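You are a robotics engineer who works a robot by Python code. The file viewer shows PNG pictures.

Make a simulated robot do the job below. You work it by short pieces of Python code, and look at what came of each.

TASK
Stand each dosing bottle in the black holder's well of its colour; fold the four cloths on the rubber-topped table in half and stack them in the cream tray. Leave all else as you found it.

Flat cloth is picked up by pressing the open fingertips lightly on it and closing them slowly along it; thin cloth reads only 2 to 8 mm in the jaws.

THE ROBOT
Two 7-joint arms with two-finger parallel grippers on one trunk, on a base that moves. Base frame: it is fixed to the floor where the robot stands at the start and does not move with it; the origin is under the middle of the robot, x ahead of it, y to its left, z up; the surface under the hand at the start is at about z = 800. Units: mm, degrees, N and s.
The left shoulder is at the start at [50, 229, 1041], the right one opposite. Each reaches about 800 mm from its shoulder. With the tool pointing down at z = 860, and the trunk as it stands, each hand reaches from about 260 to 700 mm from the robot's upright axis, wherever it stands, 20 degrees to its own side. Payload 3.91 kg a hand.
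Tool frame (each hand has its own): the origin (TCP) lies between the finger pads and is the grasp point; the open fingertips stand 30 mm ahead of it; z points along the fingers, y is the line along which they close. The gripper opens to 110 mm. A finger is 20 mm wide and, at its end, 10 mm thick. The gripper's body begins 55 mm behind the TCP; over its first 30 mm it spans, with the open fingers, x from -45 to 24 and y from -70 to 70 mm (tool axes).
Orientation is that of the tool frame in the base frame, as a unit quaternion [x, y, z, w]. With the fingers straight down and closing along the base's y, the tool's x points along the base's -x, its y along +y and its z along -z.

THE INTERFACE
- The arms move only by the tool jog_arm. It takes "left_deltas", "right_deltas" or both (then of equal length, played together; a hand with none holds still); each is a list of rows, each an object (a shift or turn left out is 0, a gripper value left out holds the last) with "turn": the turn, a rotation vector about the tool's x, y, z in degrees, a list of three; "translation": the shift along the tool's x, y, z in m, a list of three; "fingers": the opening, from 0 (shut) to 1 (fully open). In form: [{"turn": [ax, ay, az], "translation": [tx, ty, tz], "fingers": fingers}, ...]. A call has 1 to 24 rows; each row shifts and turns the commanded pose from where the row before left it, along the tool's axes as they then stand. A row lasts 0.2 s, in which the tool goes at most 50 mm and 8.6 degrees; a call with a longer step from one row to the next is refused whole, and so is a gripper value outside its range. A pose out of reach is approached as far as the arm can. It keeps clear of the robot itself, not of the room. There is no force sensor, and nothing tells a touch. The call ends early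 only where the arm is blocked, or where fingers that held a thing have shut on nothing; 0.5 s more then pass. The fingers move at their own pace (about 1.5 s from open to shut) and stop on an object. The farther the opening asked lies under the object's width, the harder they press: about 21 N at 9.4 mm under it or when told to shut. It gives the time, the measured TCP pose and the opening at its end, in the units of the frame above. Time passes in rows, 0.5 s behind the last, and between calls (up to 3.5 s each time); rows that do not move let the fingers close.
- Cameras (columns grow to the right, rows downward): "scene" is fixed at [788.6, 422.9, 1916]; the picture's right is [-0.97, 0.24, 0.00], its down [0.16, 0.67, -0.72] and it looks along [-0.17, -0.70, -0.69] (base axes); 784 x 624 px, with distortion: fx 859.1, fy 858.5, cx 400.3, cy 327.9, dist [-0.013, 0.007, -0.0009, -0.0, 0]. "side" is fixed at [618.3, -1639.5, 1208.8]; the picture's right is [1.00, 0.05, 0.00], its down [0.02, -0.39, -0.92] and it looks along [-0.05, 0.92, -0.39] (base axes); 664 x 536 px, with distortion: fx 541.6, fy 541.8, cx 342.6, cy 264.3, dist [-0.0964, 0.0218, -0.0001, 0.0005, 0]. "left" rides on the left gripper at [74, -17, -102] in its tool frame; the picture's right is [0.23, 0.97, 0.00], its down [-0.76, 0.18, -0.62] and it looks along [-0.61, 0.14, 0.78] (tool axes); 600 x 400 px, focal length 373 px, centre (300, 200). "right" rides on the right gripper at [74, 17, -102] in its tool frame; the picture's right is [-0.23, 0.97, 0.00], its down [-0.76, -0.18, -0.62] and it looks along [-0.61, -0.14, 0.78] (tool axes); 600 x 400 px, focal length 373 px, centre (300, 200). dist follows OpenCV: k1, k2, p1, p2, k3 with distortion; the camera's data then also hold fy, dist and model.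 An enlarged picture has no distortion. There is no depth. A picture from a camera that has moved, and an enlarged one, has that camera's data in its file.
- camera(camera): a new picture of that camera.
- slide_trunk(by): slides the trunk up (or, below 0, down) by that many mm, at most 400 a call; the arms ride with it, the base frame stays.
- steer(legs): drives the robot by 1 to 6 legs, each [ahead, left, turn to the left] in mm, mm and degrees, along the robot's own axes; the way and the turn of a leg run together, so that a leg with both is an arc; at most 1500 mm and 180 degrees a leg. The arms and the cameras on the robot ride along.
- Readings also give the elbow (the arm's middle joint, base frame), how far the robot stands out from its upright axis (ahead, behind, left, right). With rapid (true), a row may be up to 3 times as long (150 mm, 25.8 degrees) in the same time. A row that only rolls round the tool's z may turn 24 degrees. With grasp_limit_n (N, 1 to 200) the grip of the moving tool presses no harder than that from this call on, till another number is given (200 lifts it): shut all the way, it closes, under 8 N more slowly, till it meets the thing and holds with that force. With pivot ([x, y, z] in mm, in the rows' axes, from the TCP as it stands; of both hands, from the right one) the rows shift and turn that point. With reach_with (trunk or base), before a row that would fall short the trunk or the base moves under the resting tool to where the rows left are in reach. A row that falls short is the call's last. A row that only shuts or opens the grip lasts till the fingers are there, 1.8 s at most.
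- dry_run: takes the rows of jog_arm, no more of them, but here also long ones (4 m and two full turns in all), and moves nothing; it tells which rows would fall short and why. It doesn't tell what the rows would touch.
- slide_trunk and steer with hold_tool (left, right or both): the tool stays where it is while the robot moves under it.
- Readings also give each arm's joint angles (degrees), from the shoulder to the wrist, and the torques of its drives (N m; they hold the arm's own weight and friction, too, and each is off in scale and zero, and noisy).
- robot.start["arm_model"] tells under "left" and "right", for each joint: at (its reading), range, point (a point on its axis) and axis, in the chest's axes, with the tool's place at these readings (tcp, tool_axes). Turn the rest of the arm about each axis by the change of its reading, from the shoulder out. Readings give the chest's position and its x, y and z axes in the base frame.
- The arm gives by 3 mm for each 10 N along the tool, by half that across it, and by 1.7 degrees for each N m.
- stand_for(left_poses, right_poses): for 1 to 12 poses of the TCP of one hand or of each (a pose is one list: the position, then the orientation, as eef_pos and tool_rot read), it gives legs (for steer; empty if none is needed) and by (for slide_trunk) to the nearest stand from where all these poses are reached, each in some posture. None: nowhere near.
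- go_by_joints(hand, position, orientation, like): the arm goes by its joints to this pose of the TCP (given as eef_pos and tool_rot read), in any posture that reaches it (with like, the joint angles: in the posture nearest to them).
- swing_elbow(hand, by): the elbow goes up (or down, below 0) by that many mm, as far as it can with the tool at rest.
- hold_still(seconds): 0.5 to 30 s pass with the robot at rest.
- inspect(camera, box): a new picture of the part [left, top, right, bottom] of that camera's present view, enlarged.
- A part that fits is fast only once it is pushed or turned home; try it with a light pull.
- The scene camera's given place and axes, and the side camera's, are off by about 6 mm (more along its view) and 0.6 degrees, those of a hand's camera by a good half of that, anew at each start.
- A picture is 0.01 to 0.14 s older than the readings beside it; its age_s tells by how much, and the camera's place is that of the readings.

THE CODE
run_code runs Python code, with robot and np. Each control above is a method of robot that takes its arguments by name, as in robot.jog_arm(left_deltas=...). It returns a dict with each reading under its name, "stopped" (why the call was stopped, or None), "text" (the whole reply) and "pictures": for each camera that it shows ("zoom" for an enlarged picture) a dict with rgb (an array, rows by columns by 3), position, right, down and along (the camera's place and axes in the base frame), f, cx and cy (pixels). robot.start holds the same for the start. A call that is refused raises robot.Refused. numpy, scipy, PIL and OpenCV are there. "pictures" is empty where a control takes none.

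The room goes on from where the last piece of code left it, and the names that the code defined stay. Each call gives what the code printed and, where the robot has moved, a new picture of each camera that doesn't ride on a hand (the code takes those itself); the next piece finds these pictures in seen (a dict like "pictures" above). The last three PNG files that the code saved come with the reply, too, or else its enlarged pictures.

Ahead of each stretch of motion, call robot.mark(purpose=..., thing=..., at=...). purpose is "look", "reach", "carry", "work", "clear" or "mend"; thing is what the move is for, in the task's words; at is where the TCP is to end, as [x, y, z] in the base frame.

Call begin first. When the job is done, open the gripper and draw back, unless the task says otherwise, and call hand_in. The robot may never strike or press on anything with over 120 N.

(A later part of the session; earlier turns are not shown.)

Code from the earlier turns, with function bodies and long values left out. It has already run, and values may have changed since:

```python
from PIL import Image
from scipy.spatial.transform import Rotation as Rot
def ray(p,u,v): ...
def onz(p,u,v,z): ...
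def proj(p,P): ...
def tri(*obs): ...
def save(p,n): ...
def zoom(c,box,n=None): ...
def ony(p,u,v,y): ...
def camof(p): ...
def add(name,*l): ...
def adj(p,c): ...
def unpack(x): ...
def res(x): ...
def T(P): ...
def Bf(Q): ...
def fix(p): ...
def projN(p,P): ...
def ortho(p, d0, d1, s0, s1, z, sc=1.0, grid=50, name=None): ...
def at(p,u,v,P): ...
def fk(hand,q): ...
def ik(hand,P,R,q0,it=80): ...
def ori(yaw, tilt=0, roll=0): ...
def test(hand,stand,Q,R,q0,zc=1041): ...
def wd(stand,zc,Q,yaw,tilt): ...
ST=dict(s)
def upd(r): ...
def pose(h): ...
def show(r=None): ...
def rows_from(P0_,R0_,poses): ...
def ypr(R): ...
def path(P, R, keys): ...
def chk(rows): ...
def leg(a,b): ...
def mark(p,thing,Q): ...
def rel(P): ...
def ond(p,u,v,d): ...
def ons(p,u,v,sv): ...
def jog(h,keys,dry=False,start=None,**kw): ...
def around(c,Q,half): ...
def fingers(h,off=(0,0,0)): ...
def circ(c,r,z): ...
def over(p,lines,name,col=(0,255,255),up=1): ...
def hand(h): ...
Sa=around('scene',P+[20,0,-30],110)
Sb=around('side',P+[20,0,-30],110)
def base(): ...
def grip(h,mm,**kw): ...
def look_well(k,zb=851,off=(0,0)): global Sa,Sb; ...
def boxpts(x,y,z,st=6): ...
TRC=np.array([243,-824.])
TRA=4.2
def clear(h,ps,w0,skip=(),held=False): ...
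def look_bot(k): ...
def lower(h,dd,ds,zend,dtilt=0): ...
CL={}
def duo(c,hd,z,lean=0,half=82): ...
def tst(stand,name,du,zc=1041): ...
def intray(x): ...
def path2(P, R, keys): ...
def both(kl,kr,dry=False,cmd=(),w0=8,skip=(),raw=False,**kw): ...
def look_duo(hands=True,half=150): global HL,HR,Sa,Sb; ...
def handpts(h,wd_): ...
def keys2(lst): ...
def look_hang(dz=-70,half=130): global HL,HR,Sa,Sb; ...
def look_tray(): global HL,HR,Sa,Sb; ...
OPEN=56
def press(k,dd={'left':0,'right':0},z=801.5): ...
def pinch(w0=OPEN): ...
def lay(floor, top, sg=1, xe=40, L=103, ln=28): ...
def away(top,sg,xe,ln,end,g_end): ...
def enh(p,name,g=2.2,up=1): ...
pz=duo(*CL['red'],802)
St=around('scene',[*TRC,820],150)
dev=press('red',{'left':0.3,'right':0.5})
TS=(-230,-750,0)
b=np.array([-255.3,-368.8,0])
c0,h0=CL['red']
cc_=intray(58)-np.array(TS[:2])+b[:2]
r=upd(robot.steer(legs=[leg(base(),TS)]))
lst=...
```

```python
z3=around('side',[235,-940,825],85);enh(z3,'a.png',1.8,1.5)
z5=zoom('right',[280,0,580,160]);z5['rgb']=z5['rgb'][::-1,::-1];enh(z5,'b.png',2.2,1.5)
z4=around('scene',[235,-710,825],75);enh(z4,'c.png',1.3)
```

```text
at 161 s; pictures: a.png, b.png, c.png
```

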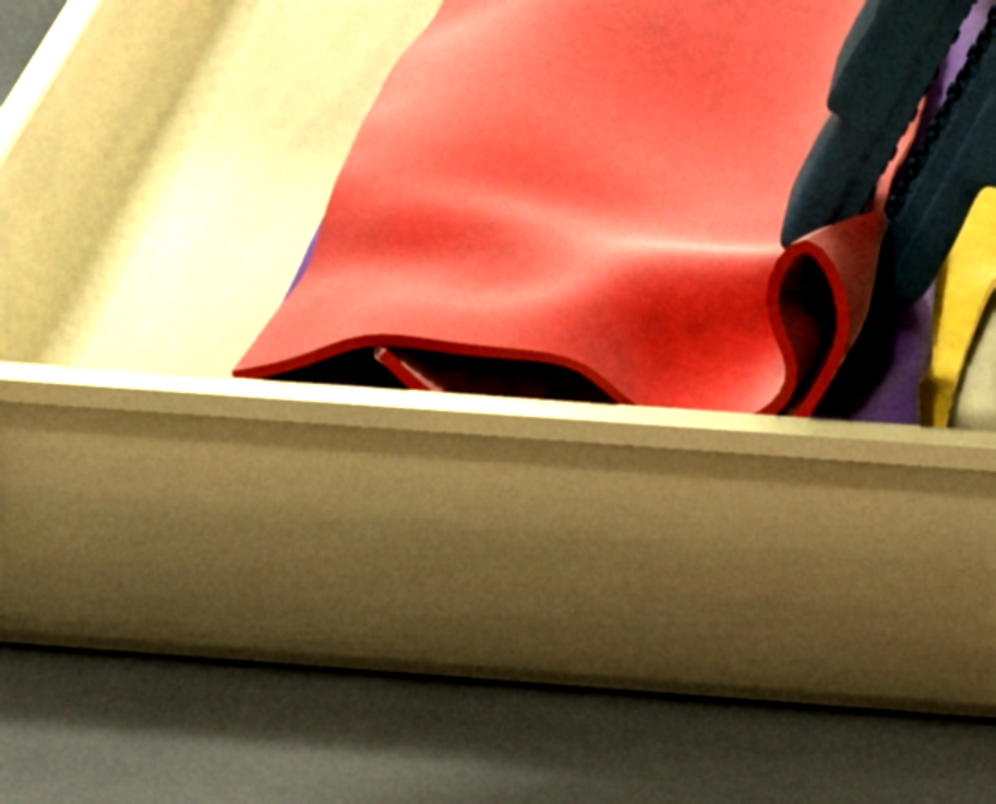

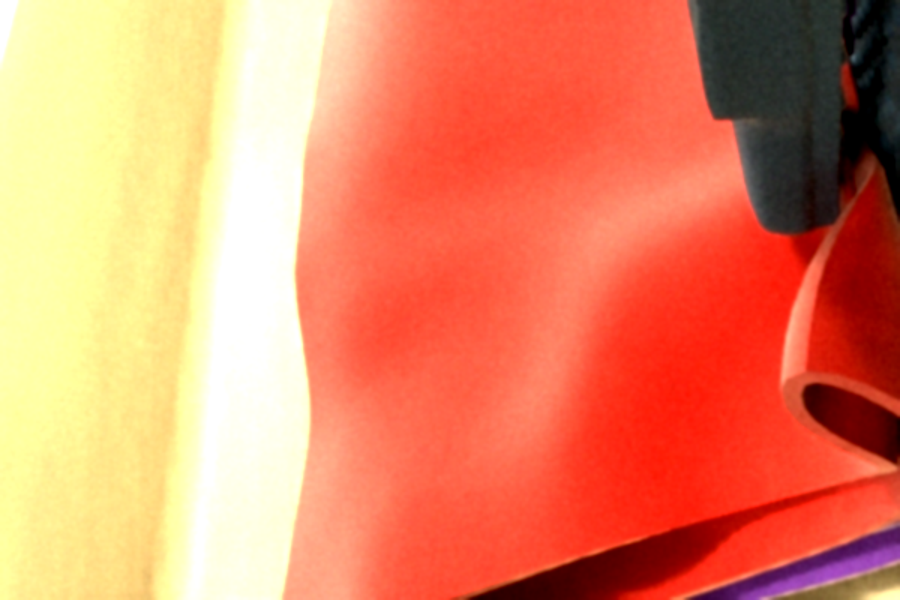

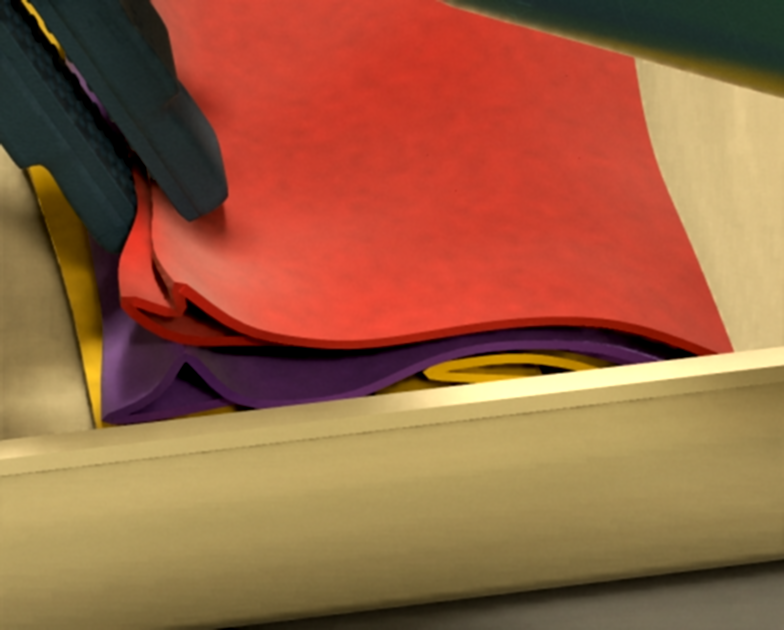

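```python
lst=[(4,intray(56),TRA,835,-27,None)]
both(*keys2(lst),dry=True,cmd=['left','right'])
mark('work','red cloth',keys2(lst)[1][-1][1])
both(*keys2(lst),cmd=['left','right'])
def look_ends():
    z3=around('side',[245,-920,825],100);enh(z3,'a.png',1.6,1.3)
    z4=around('scene',[235,-710,825],85);enh(z4,'b.png',1.3)
    HL,HR=hand('left'),hand('right')
    Image.fromarray(np.hstack([HL['rgb'][::-1,::-1],HR['rgb'][::-1,::-1]])).save('c.png')
look_ends()
```

```text
left (4, np.float64(5.8), np.float64(1.0)) {'red': 35, 'yellow': 46, 'tray': 15, 'holder': 48}
right (4, np.float64(5.8), np.float64(1.0)) {'green': 24, 'blue': 30, 'yellow': 53, 'tray': 16, 'holder': 44}
hands apart 74
every row is in reach
t 162.0 base [-229.8 -750.3   -0.1] chest z 1041.1
  left [ 307.1 -737.8  858.2] z [-45.  -3. -89.] y [ 89.   6. -45.] w 5.0 q [  89.  -12.  -90.   17.  105. -111.  -55.]
  right [ 318.5 -900.5  861.3] z [-45.  -3. -89.] y [-89.  -7.  46.] w 5.0 q [  91.   10.  -96.   37.  106. -112.  -65.]
  aim left [ 306.4 -737.1  858.4] tq [17.63, 0.88, 1.48, 0.4, -0.01, -0.36, 0.07]
  aim right [ 318.4 -900.7  861.2] tq [18.05, 1.21, 3.1, -0.81, 0.05, -0.31, -0.02]
at 162 s; pictures: scene, side, a.png, b.png, c.png
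```

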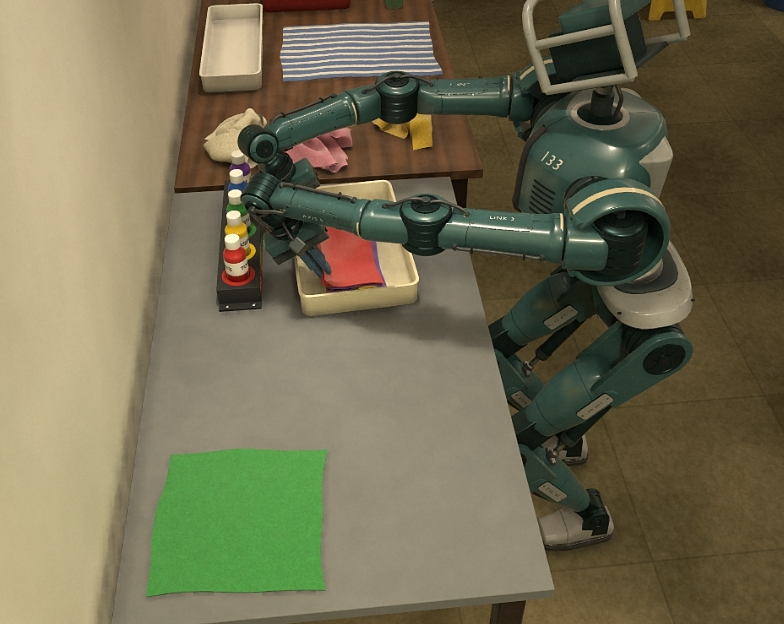

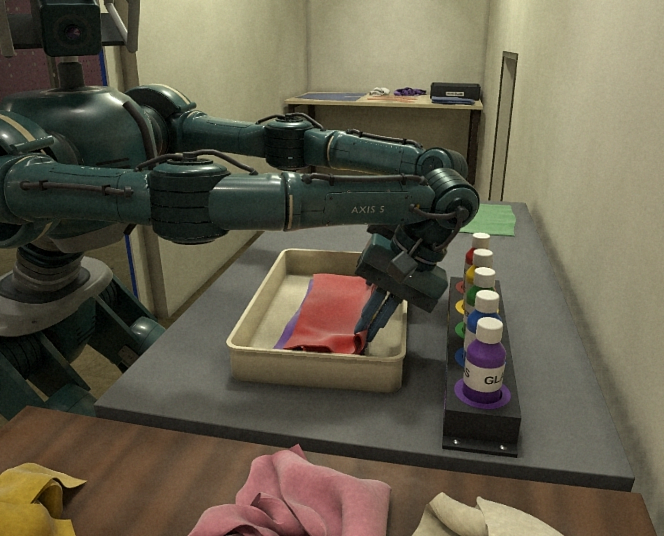

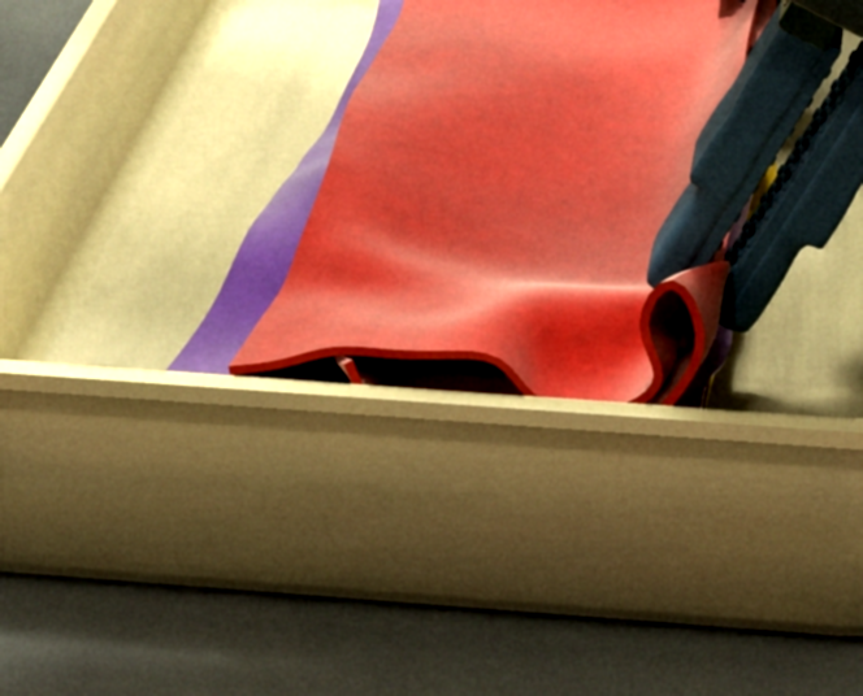

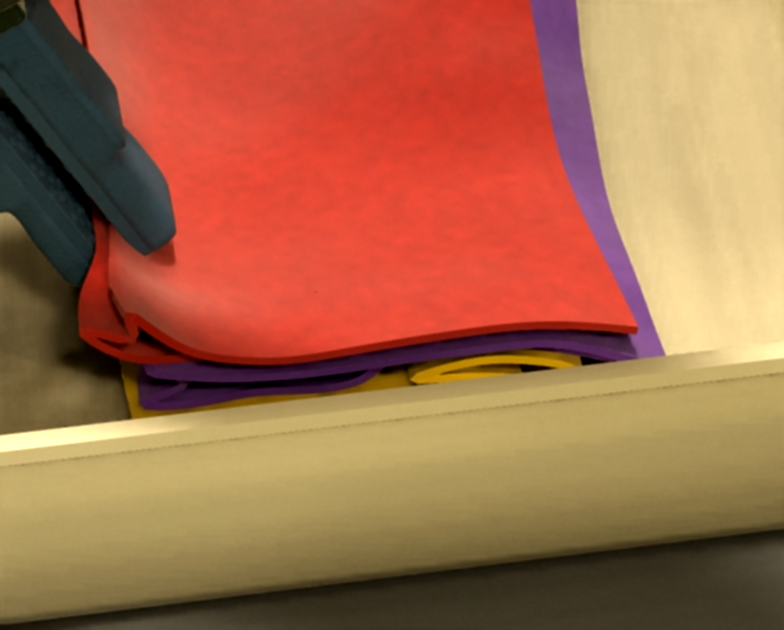

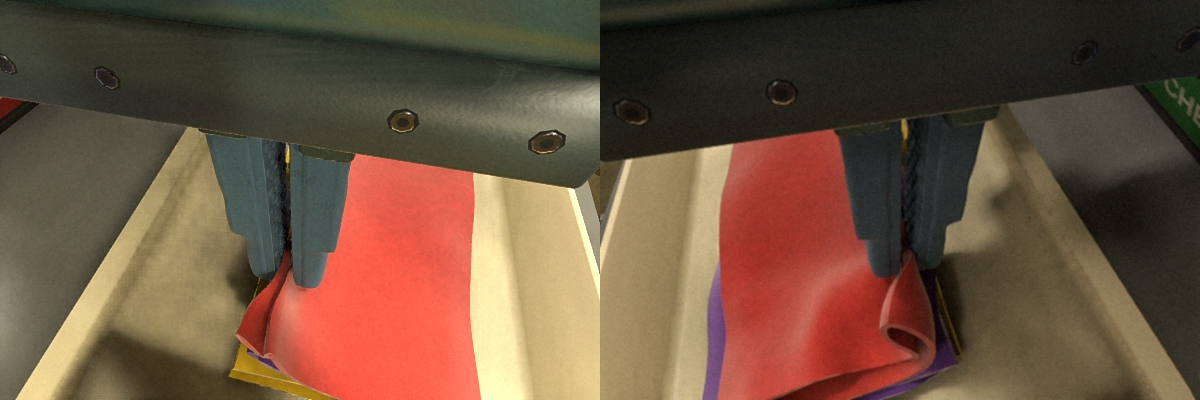

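```python
GS=(-105,-372,0);b=base()
end=(CL['green'][0]-np.array(GS[:2])+b[:2]-[35,45],CL['green'][1],925)
lst=[(2,intray(56),TRA,837,-26,20),(3,intray(67),TRA,860,-22,20),(4,intray(62),TRA,915,-11,OPEN),(7,*end,0,OPEN)]
both(*keys2(lst),dry=True,cmd=['left','right'])
mark('clear','red cloth',keys2(lst)[1][-1][1])
both(*keys2(lst),cmd=['left','right'])
z3=around('side',[245,-880,825],115);enh(z3,'a.png',1.6,1.3)
z1=zoom('left',[200,150,400,300]);z1['rgb']=z1['rgb'][::-1,::-1];enh(z1,'b.png',1.3,1.6)
z4=around('scene',[*TRC,825],150);save(z4,'c.png')
```

```text
left (16, np.float64(37.8), np.float64(3.1)) {'red': 35, 'yellow': 47, 'tray': 4, 'holder': 49}
right (16, np.float64(38.3), np.float64(3.1)) {'green': 25, 'blue': 31, 'yellow': 53, 'tray': 5, 'holder': 45}
hands apart 74
every row is in reach
t 165.6 base [-229.6 -750.6   -0.1] chest z 1042.2
  left [ 290.8 -560.2  951.4] z [   0.    0. -100.] y [100.  -6.   0.] w 56.0 q [102.  36. -90.  84.  98. -98. -46.]
  right [ 280.5 -723.6  954.3] z [   0.    0. -100.] y [-100.    6.    0.] w 56.0 q [104.   3. -93.  65. 104. -94. -25.]
  aim left [ 290.1 -560.   951.7] tq [15.49, -0.56, 6.22, -0.67, 0.08, -0.13, 0.12]
  aim right [ 280.2 -723.7  954.5] tq [15.67, 1.25, 5.37, -1.11, 0.13, 0.08, -0.12]
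at 166 s; pictures: scene, side, a.png, b.png, c.png
```

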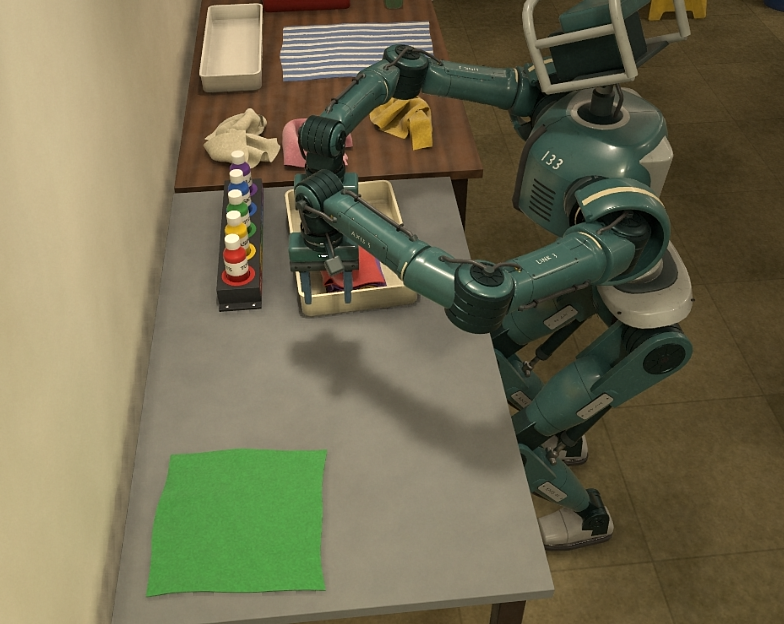

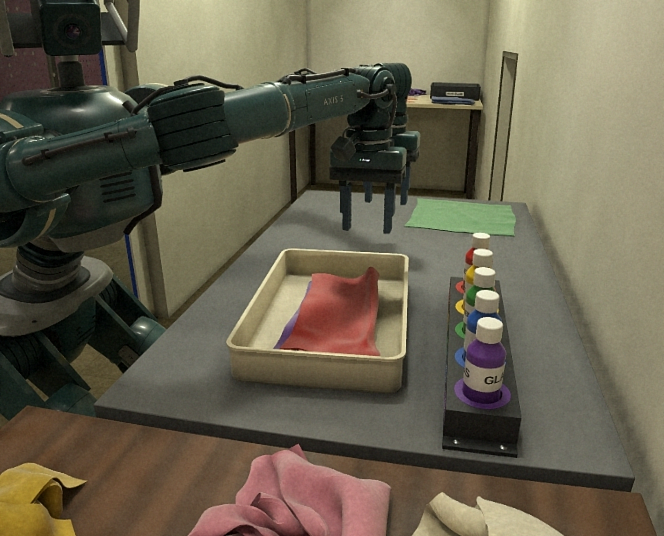

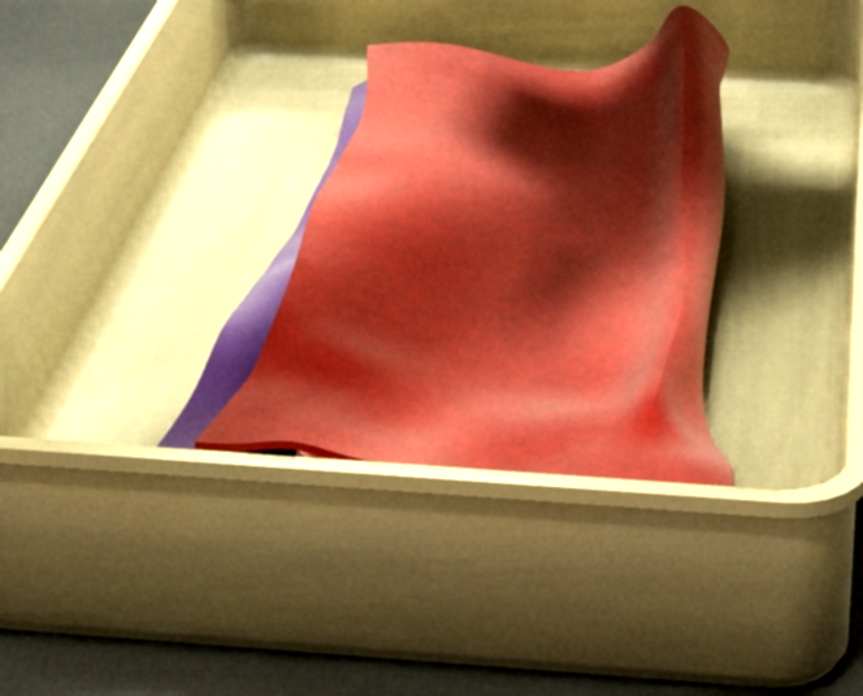

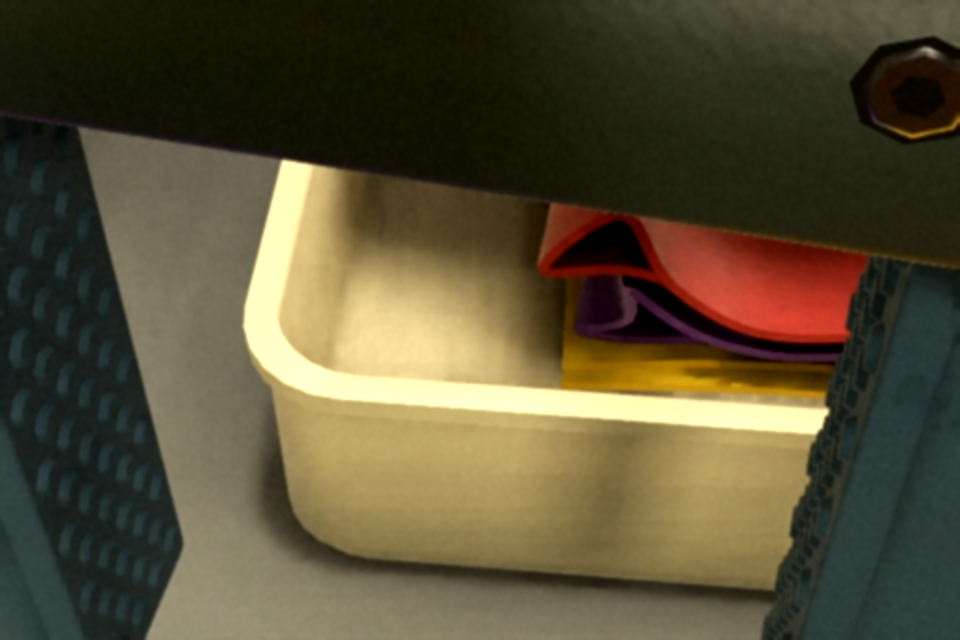

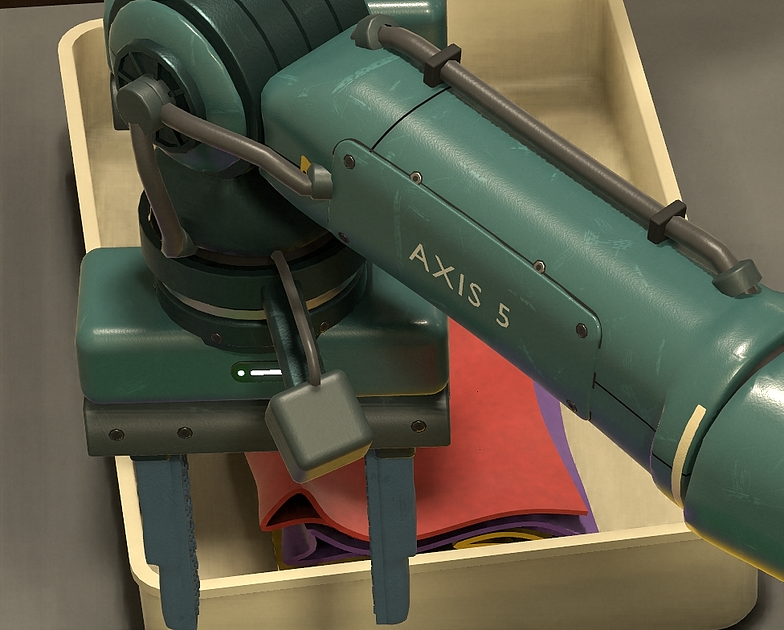

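```python
pz=duo(*CL['green'],802)
mark('reach','green cloth',pz['right'][0])
r=upd(robot.steer(legs=[leg(base(),GS)]));show(r)
c0,h0=CL['green']
lst=[(5,c0,h0,838,0,OPEN),(2,c0,h0,816,0,OPEN)]
both(*keys2(lst),dry=True)
assert not r['stopped']
both(*keys2(lst))
look_duo()
St=around('scene',[*TRC,820],150);save(St,'c.png')
```

```text
STOPPED stopped in leg 1: the robot was blocked (the scanner: something stands in the base's way); the commanded pose is now the measured one
time_s: 173.5
left_eef_pos: [816.5, -308.7, 951.7]
left_tool_rot: [0.774, 0.633, 0.001, 0.0]
left_width: 56.0
left_joint angles: [101.6, 36.4, -89.5, 83.6, 98.4, -98.3, -45.5]
left_joint torques: [15.9, -0.2, 5.98, -0.25, 0.03, 0.08, 0.0]
left_elbow: [634.0, -74.2, 1095.1]
right_eef_pos: [784.0, -469.4, 954.5]
right_tool_rot: [-0.633, 0.775, 0.0, 0.0]
right_width: 56.0
right_joint angles: [104.2, 3.3, -92.8, 64.8, 103.7, -94.3, -24.9]
right_joint torques: [16.18, 1.02, 5.18, -1.55, 0.06, 0.06, -0.1]
right_elbow: [590.8, -697.9, 1117.0]
trunk travel left (down, up): [-262.0, 241.0]
robot x, y, heading: [278.9, -424.4, -8.0]
stands out: [580.0, 300.0, 460.0, 300.0]
chest position: [275.3, -423.9, 1042.4]
chest axes: [[0.99, -0.1413, 0.0], [0.1413, 0.99, 0.0], [0.0, 0.0, 1.0]]
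stopped in leg 1: the robot was blocked (the scanner: something stands in the base's way); the commanded pose is now the measured one
t 173.5 base [-109.4 -380.7    0. ] chest z 1042.4
  left [ 410.  -190.   951.7] z [   0.    0. -100.] y [100.  -6.   0.] w 56.0 q [102.  36. -90.  84.  98. -98. -46.]
  right [ 400.6 -353.7  954.5] z [   0.    0. -100.] y [-100.    6.    0.] w 56.0 q [104.   3. -93.  65. 104. -94. -25.]
left (7, np.float64(30.0), np.float64(0.1)) {}
right (7, np.float64(29.9), np.float64(0.0)) {}
hands apart 74
every row is in reach
Traceback (most recent call last):
  File "code62", line 8, in <module>
    assert not r['stopped']
           ^^^^^^^^^^^^^^^^
AssertionError
at 173 s; pictures: scene, side
```

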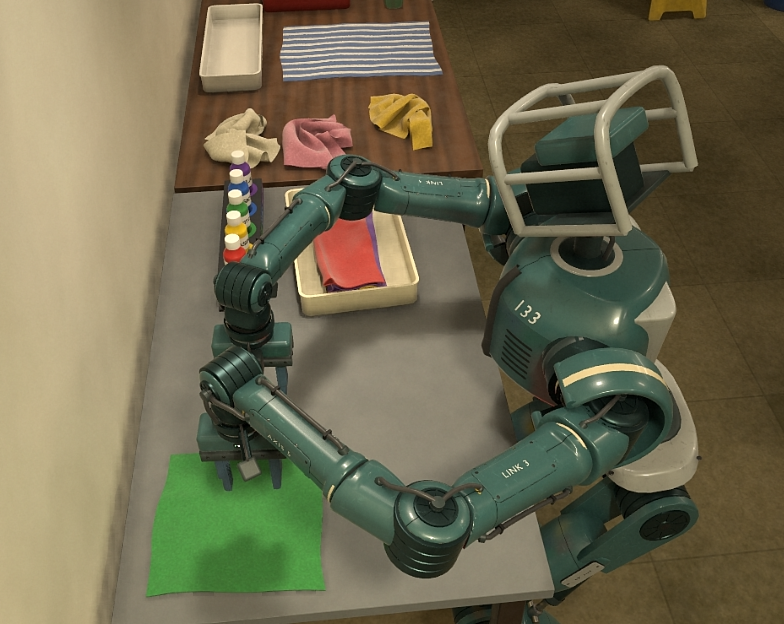

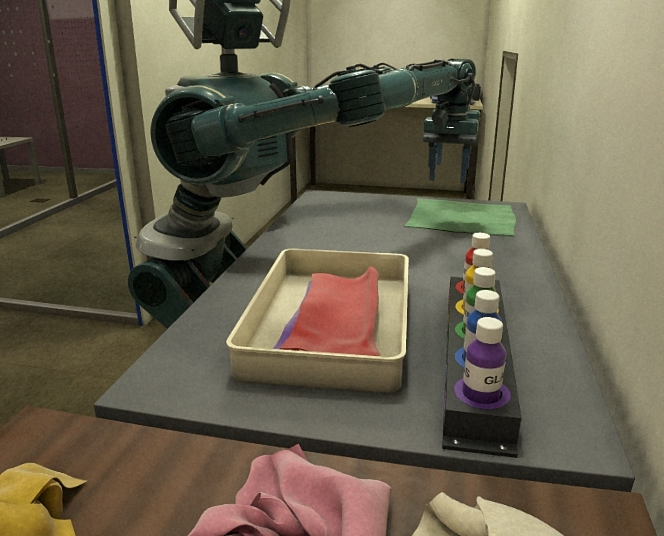

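```python
both(*keys2(lst))
look_duo()
St=around('scene',[*TRC,820],150);save(St,'c.png')
```

```text
t 175.2 base [-109.5 -380.7    0. ] chest z 1044.3
  left [ 450.1 -136.5  842.8] z [   0.    0. -100.] y [100.  -6.   0.] w 56.0 q [ 91.  38. -93.  74.  91. -87. -57.]
  right [ 440.2 -300.1  845.1] z [  -0.    0. -100.] y [-100.    6.    0.] w 56.0 q [ 91. -13. -96.  39.  96. -87. -35.]
  aim left [ 449.9 -136.7  842.7] tq [15.87, -0.09, 6.16, 0.32, 0.03, -0.01, 0.01]
  aim right [ 440.  -300.4  845.5] tq [16.97, 0.24, 3.64, -0.82, 0.09, 0.14, -0.03]
at 175 s; pictures: scene, side, a.png, b.png, c.png
```

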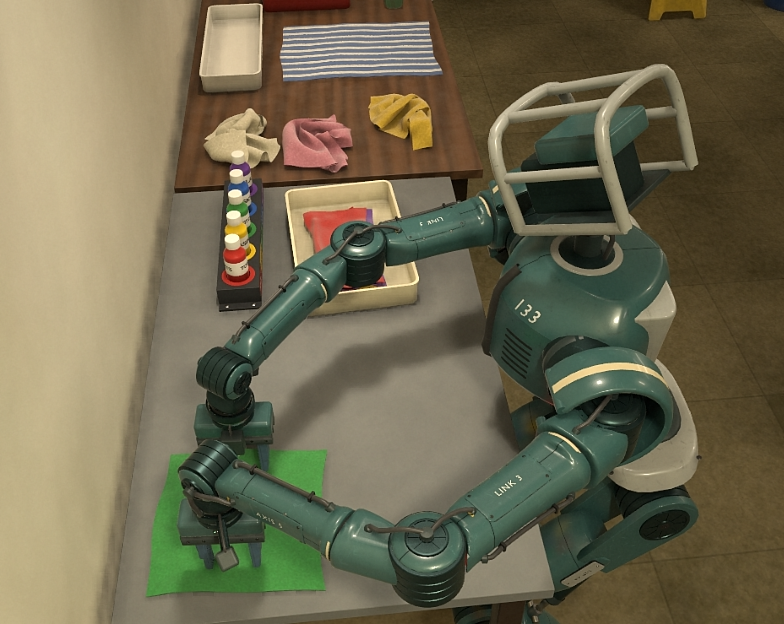

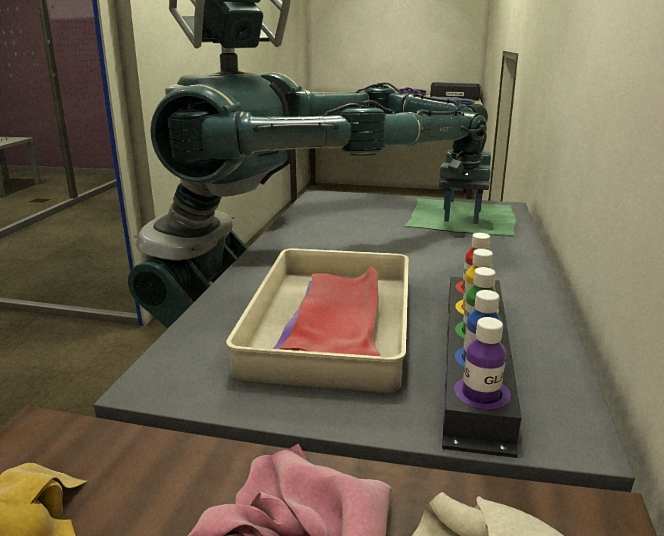

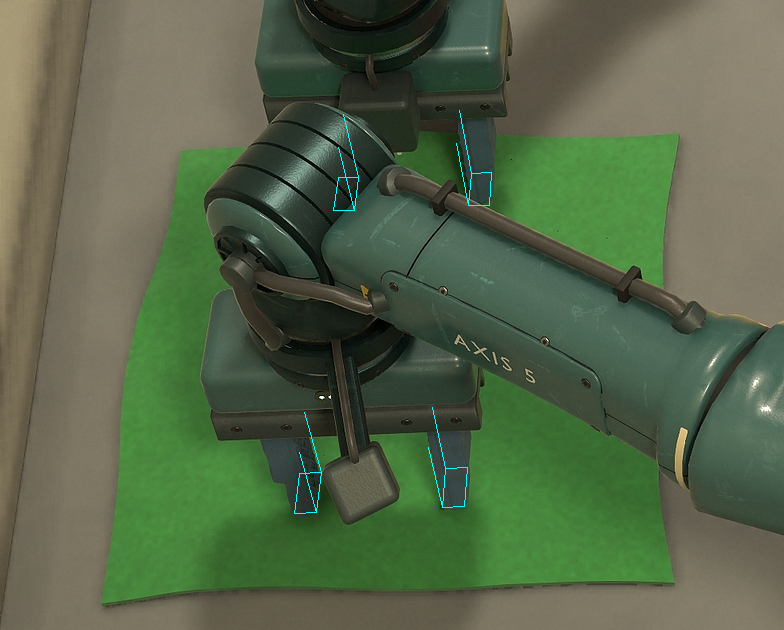

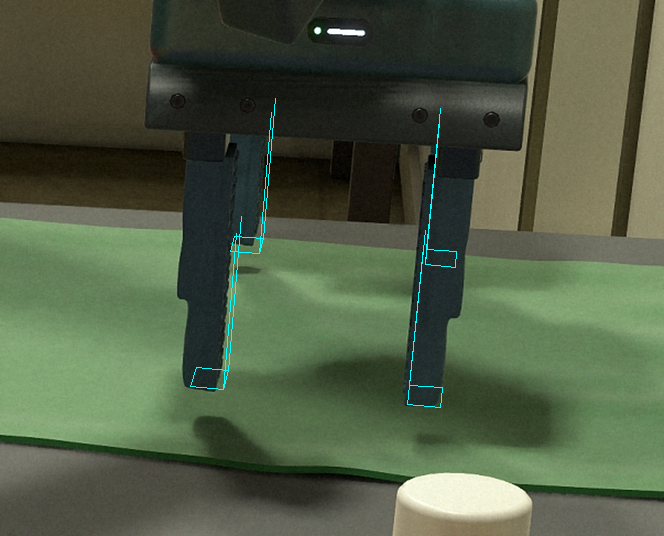

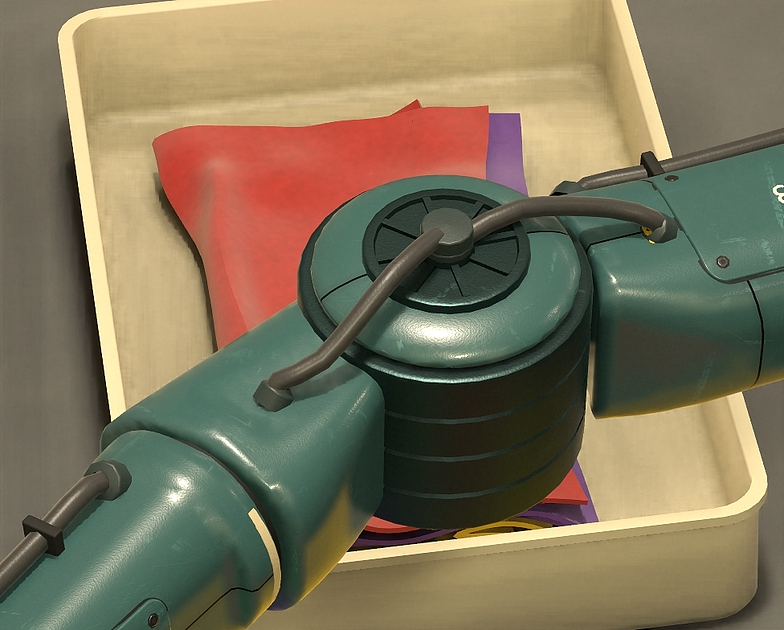

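```python
dev=press('green',{'left':0,'right':0})
assert min(dev)>1.5 and max(dev)<7
mark('work','green cloth',pz['right'][0])
rows=[{'fingers':float(a/110)} for a in list(np.arange(OPEN-4.5,9,-4.5))+[5,0]]
r=upd(robot.jog_arm(left_deltas=rows,right_deltas=rows));show(r)
look_duo()
```

```text
t 176.2 base [-110.2 -380.7    0. ] chest z 1044.4
  left [ 450.  -136.2  831.7] z [   0.    0. -100.] y [100.  -6.   0.] w 56.0 q [ 89.  38. -93.  74.  90. -86. -57.]
  right [ 440.3 -300.1  833.7] z [  -0.    0. -100.] y [-100.    6.    0.] w 56.0 q [ 90. -13. -97.  39.  95. -86. -35.]
  aim left [ 449.9 -136.7  828.2] tq [12.81, -0.99, 4.18, 0.06, 0.23, 0.33, 0.01]
  aim right [ 440.  -300.4  831. ] tq [13.65, -0.83, 3.3, -0.87, 0.04, 0.21, -0.09]
give [3.5 2.7]
t 185.8 base [-110.3 -380.7    0. ] chest z 1044.2
  left [ 449.8 -137.2  831.3] z [  -0.    0. -100.] y [100.  -6.  -0.] w 6.7 q [ 89.  38. -93.  74.  90. -87. -58.]
  right [ 439.1 -300.2  833.9] z [  -0.    0. -100.] y [-100.    6.    0.] w 6.4 q [ 90. -12. -96.  40.  95. -86. -35.]
at 186 s; pictures: scene, side, a.png, b.png, c.png
```

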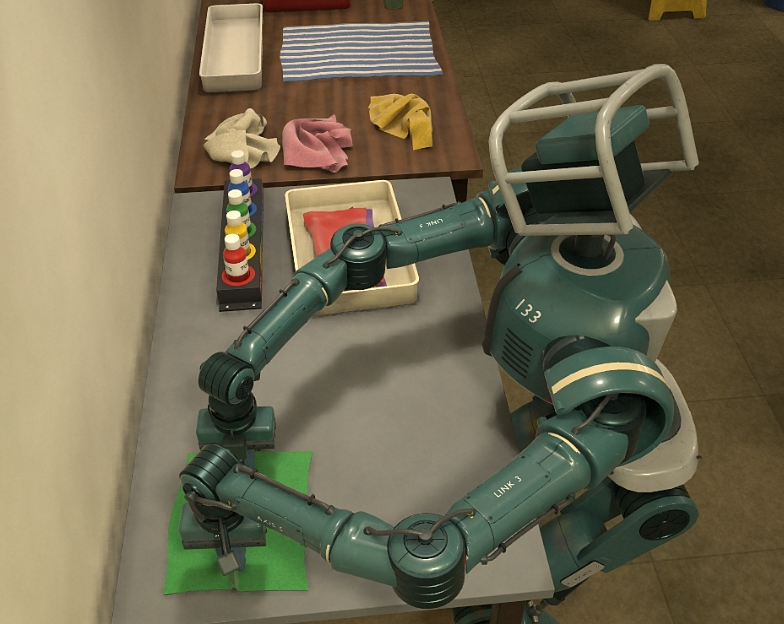

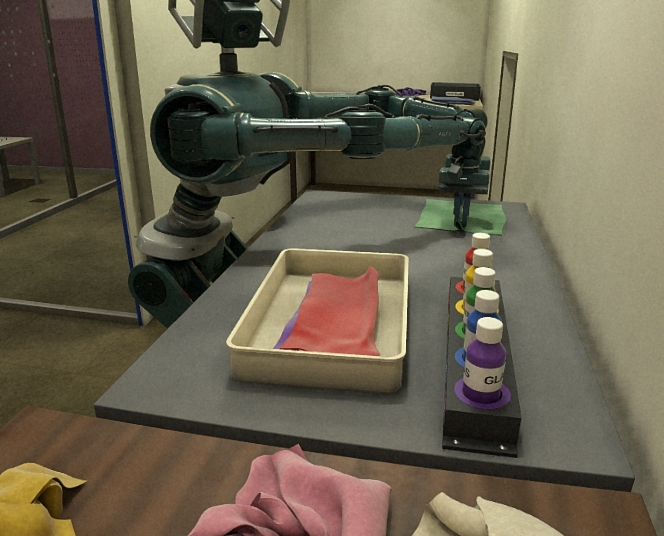

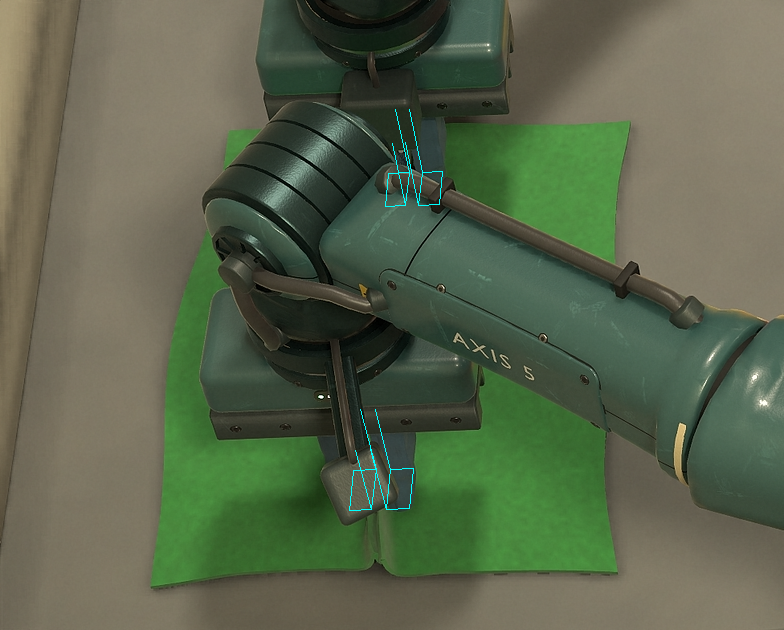

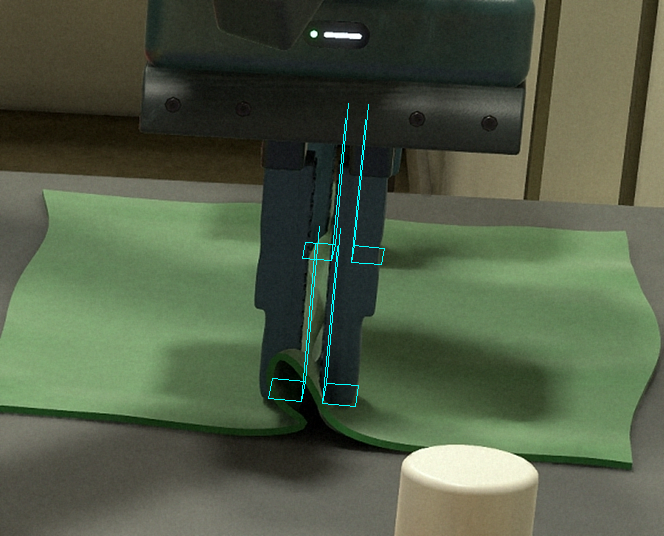

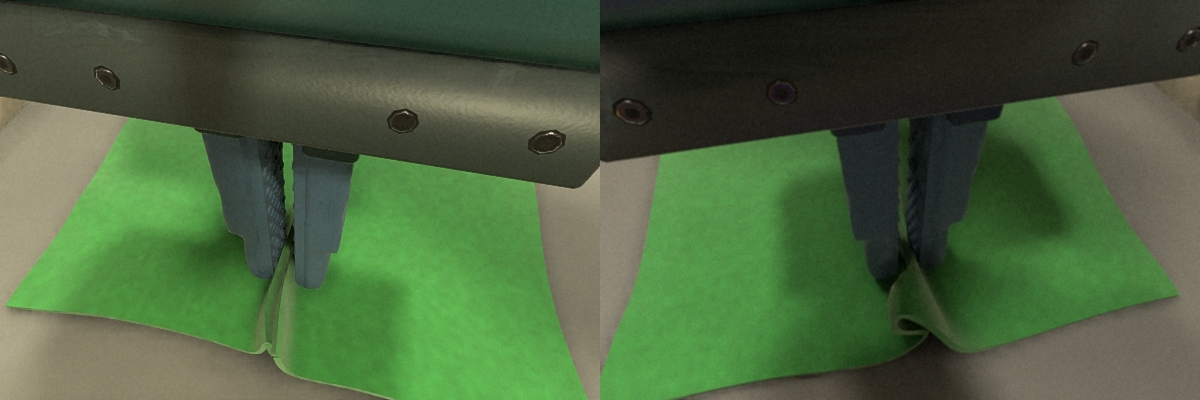

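```python
TS=(-220,-750,0)
b=np.array([-109.5,-380.7,0]);c0,h0=CL['green']
cc_=intray(55)-np.array(TS[:2])+b[:2]
lst=[(5,c0+[-3,-4],h0,890,0,None),(4,c0+[-16,-36],h0+1,968,0,None),(9,cc_,TRA,985,0,None)]
both(*keys2(lst),dry=True,cmd=['left','right'])
mark('work','green cloth',keys2(lst)[1][-1][1])
r=both(*keys2(lst),cmd=['left','right'])
assert min(ST['left_width'],ST['right_width'])>2 and not r['stopped']
mark('carry','green cloth',duo(intray(-42),TRA,842,28)['right'][0])
r=upd(robot.steer(legs=[leg(base(),TS)]));show(r)
look_hang(-95,140)
```

```text
left (18, np.float64(30.3), np.float64(1.0)) {}
right (18, np.float64(29.9), np.float64(1.0)) {}
hands apart 74
every row is in reach
t 189.9 base [-109.4 -380.8    0. ] chest z 1042.3
  left [ 401.8 -369.1 1011.5] z [  -0.   -0. -100.] y [100.   7.  -0.] w 6.4 q [ 107.    8.  -86.   65.  103. -102.  -27.]
  right [ 414.9 -532.3 1015. ] z [  -0.    0. -100.] y [-100.   -8.    0.] w 5.9 q [ 109.   28.  -90.   75.  104. -103.  -46.]
  aim left [ 402.3 -368.9 1011.7] tq [16.61, 0.22, 4.87, -0.73, -0.08, -0.11, -0.01]
  aim right [ 414.4 -532.5 1014.5] tq [15.35, -0.88, 5.4, -1.03, 0.04, -0.01, -0.04]
t 193.7 base [-220.1 -750.7    0. ] chest z 1041.9
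  left [ 291.3 -738.6 1011.3] z [  -0.   -0. -100.] y [100.   7.  -0.] w 6.4 q [ 107.    8.  -86.   66.  103. -102.  -27.]
  right [ 304.  -902.1 1015. ] z [  -0.   -0. -100.] y [-100.   -8.    0.] w 5.9 q [ 109.   28.  -90.   75.  104. -103.  -46.]
at 194 s; pictures: scene, side, a.png, b.png, c.png
```

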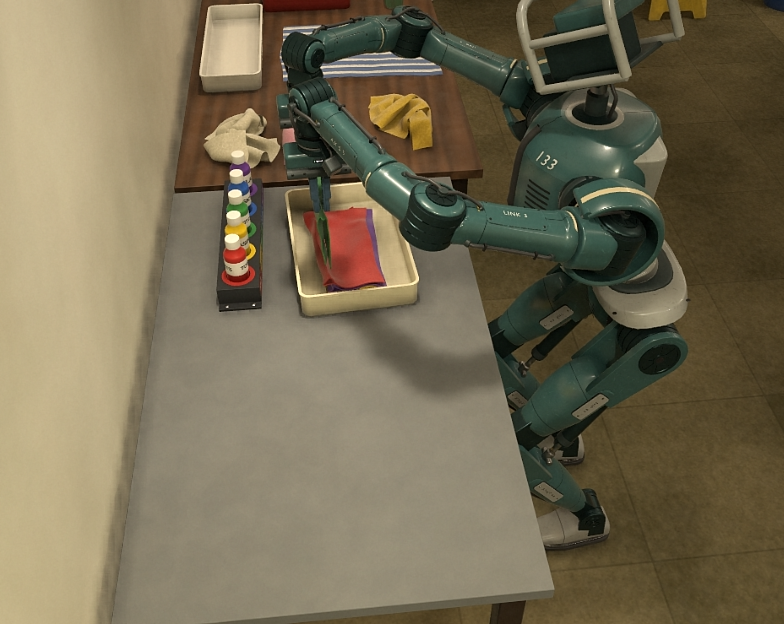

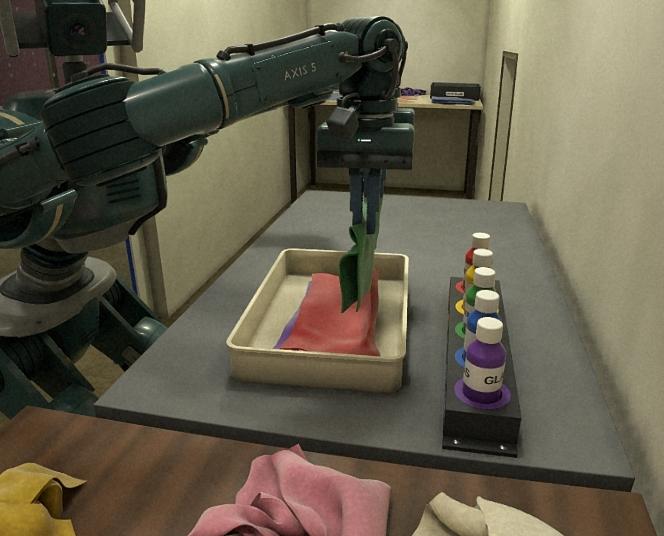

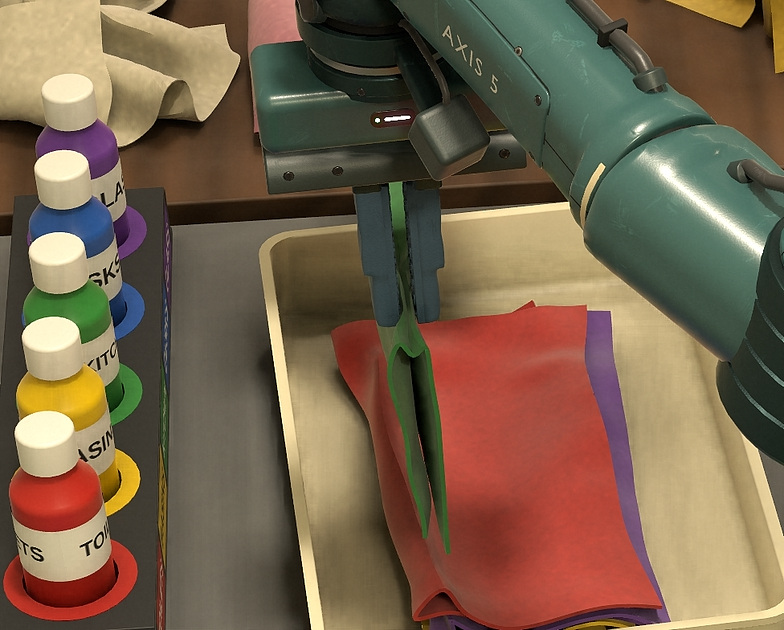

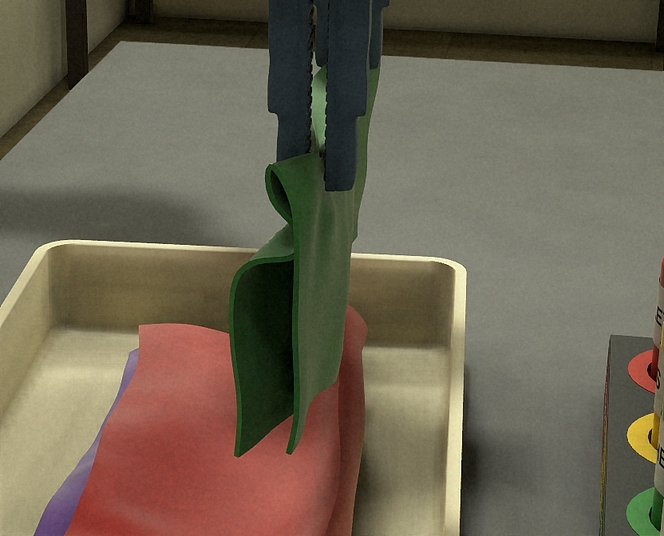

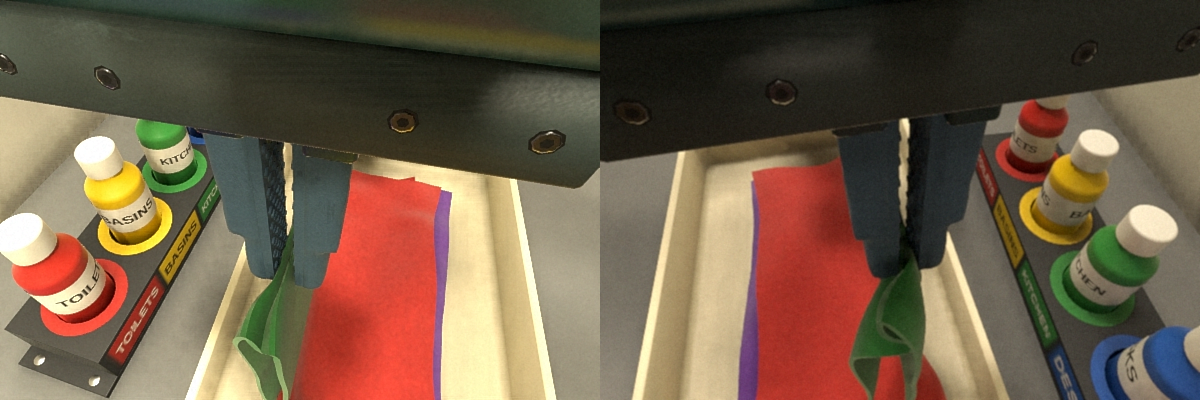

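```python
def tr(P):
    return Rot.from_euler('z',-TRA,degrees=True).apply(np.array(P)-[*TRC,0])
Za=around('scene',[215,-945,825],60);enh(Za,'a.png',1.3)
Zb=around('side',[215,-945,825],60);enh(Zb,'b.png',1.8)
Zc=around('scene',[250,-705,830],80);enh(Zc,'c.png',1.3)
print('green right corners',tr(ons(Sb,237,456,-944)),tr(ons(Sb,289,454,-944)))
print('green left corners',tr(ons(Sa,425,540,-698)),tr(ons(Sa,447,553,-698)))
print('red crest left',tr(ons(Sa,443,592,-703)),'turn',tr(ons(Sa,412,618,-703)),'corner',tr(ons(Sa,662,606,-705)))
```

```text
green right corners [  29.5 -122.5  890.9] [  49.  -123.9  893.8]
green left corners [ 56.  122.2 881.2] [ 46.4 122.9 872.5]
red crest left [ 49.3 117.7 844.6] turn [ 64.8 116.6 829.8] corner [-53.6 123.3 824.5]
at 195 s; pictures: a.png, b.png, c.png
```

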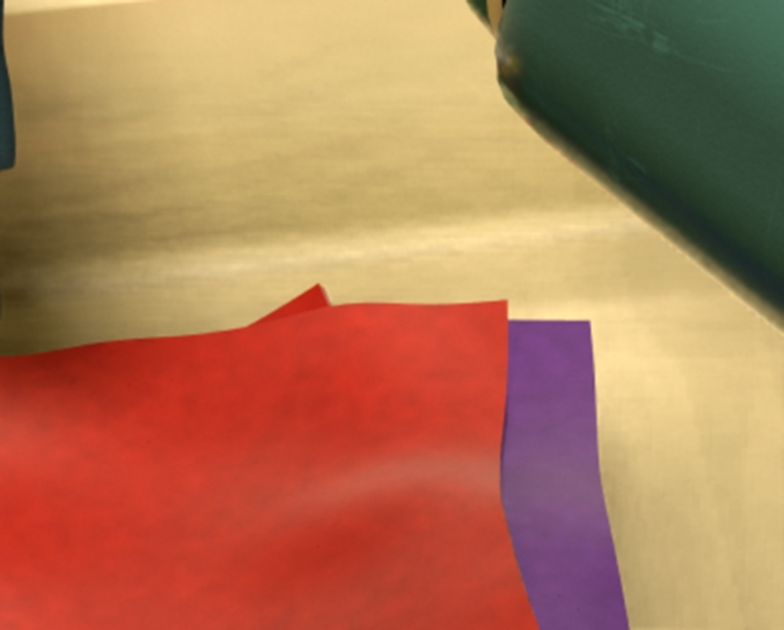

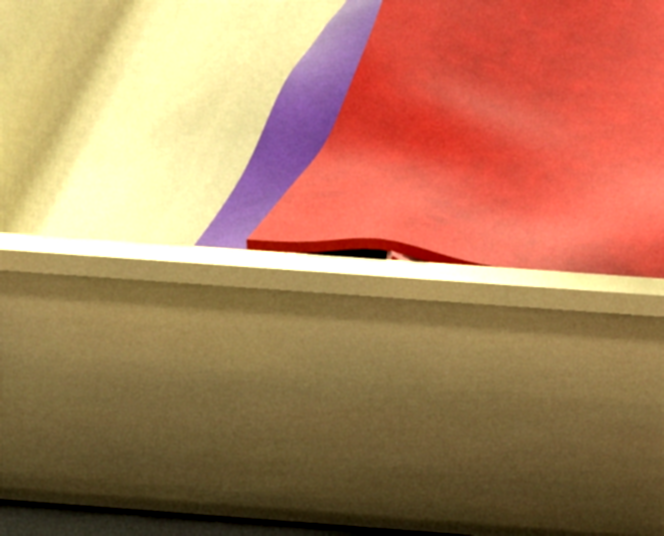

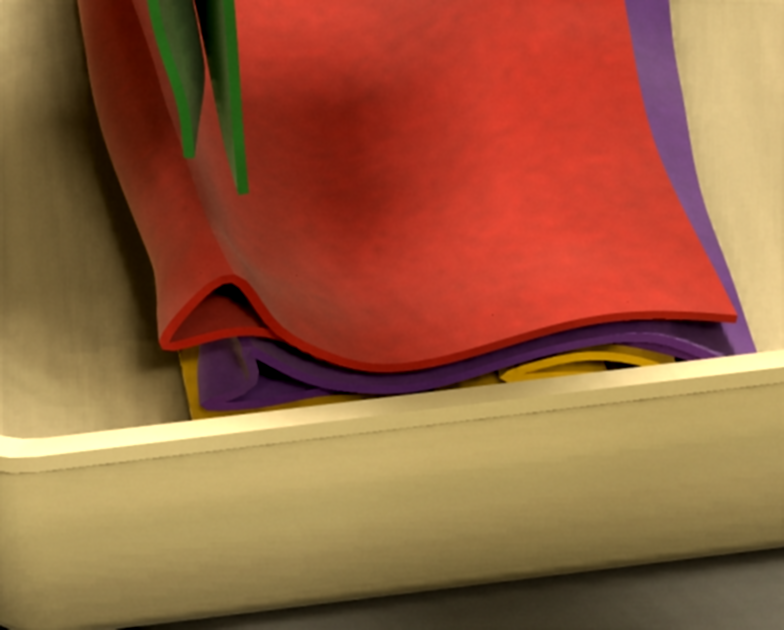

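```python
lst=[(3,intray(65),TRA+6,968,0,None),(2,intray(59),TRA+6,949,1,None),(2,intray(44),TRA+5.5,922,5,None),(3,intray(9),TRA+3.5,886,14,None),(3,intray(-28),TRA+1,855,23,None),(3,intray(-46),TRA,841,28,None)]
both(*keys2(lst),dry=True)
mark('carry','green cloth',keys2(lst)[1][-1][1])
both(*keys2(lst))
look_ends()
```

```text
left (16, np.float64(18.1), np.float64(3.3)) {'tray': 25}
right (16, np.float64(20.0), np.float64(3.3)) {'tray': 27}
hands apart 74
every row is in reach
t 198.4 base [-220.2 -751.     0. ] chest z 1041.4
  left [ 176.7 -747.7  864.3] z [ 47.   4. -88.] y [88.  7. 47.] w 6.2 q [ 101.   14. -101.  118.   69.  -87.   20.]
  right [ 188.7 -910.5  866.9] z [ 47.   4. -88.] y [-88.  -6. -47.] w 5.9 q [ 96.  52. -98. 134.  62. -79.  -8.]
  aim left [ 177.1 -746.6  864.2] tq [12.44, 0.69, 4.93, -0.26, -0.44, -0.21, 0.09]
  aim right [ 189.1 -910.2  867. ] tq [10.66, -0.24, 5.15, -0.42, -0.42, 0.15, -0.15]
at 198 s; pictures: scene, side, a.png, b.png, c.png
```

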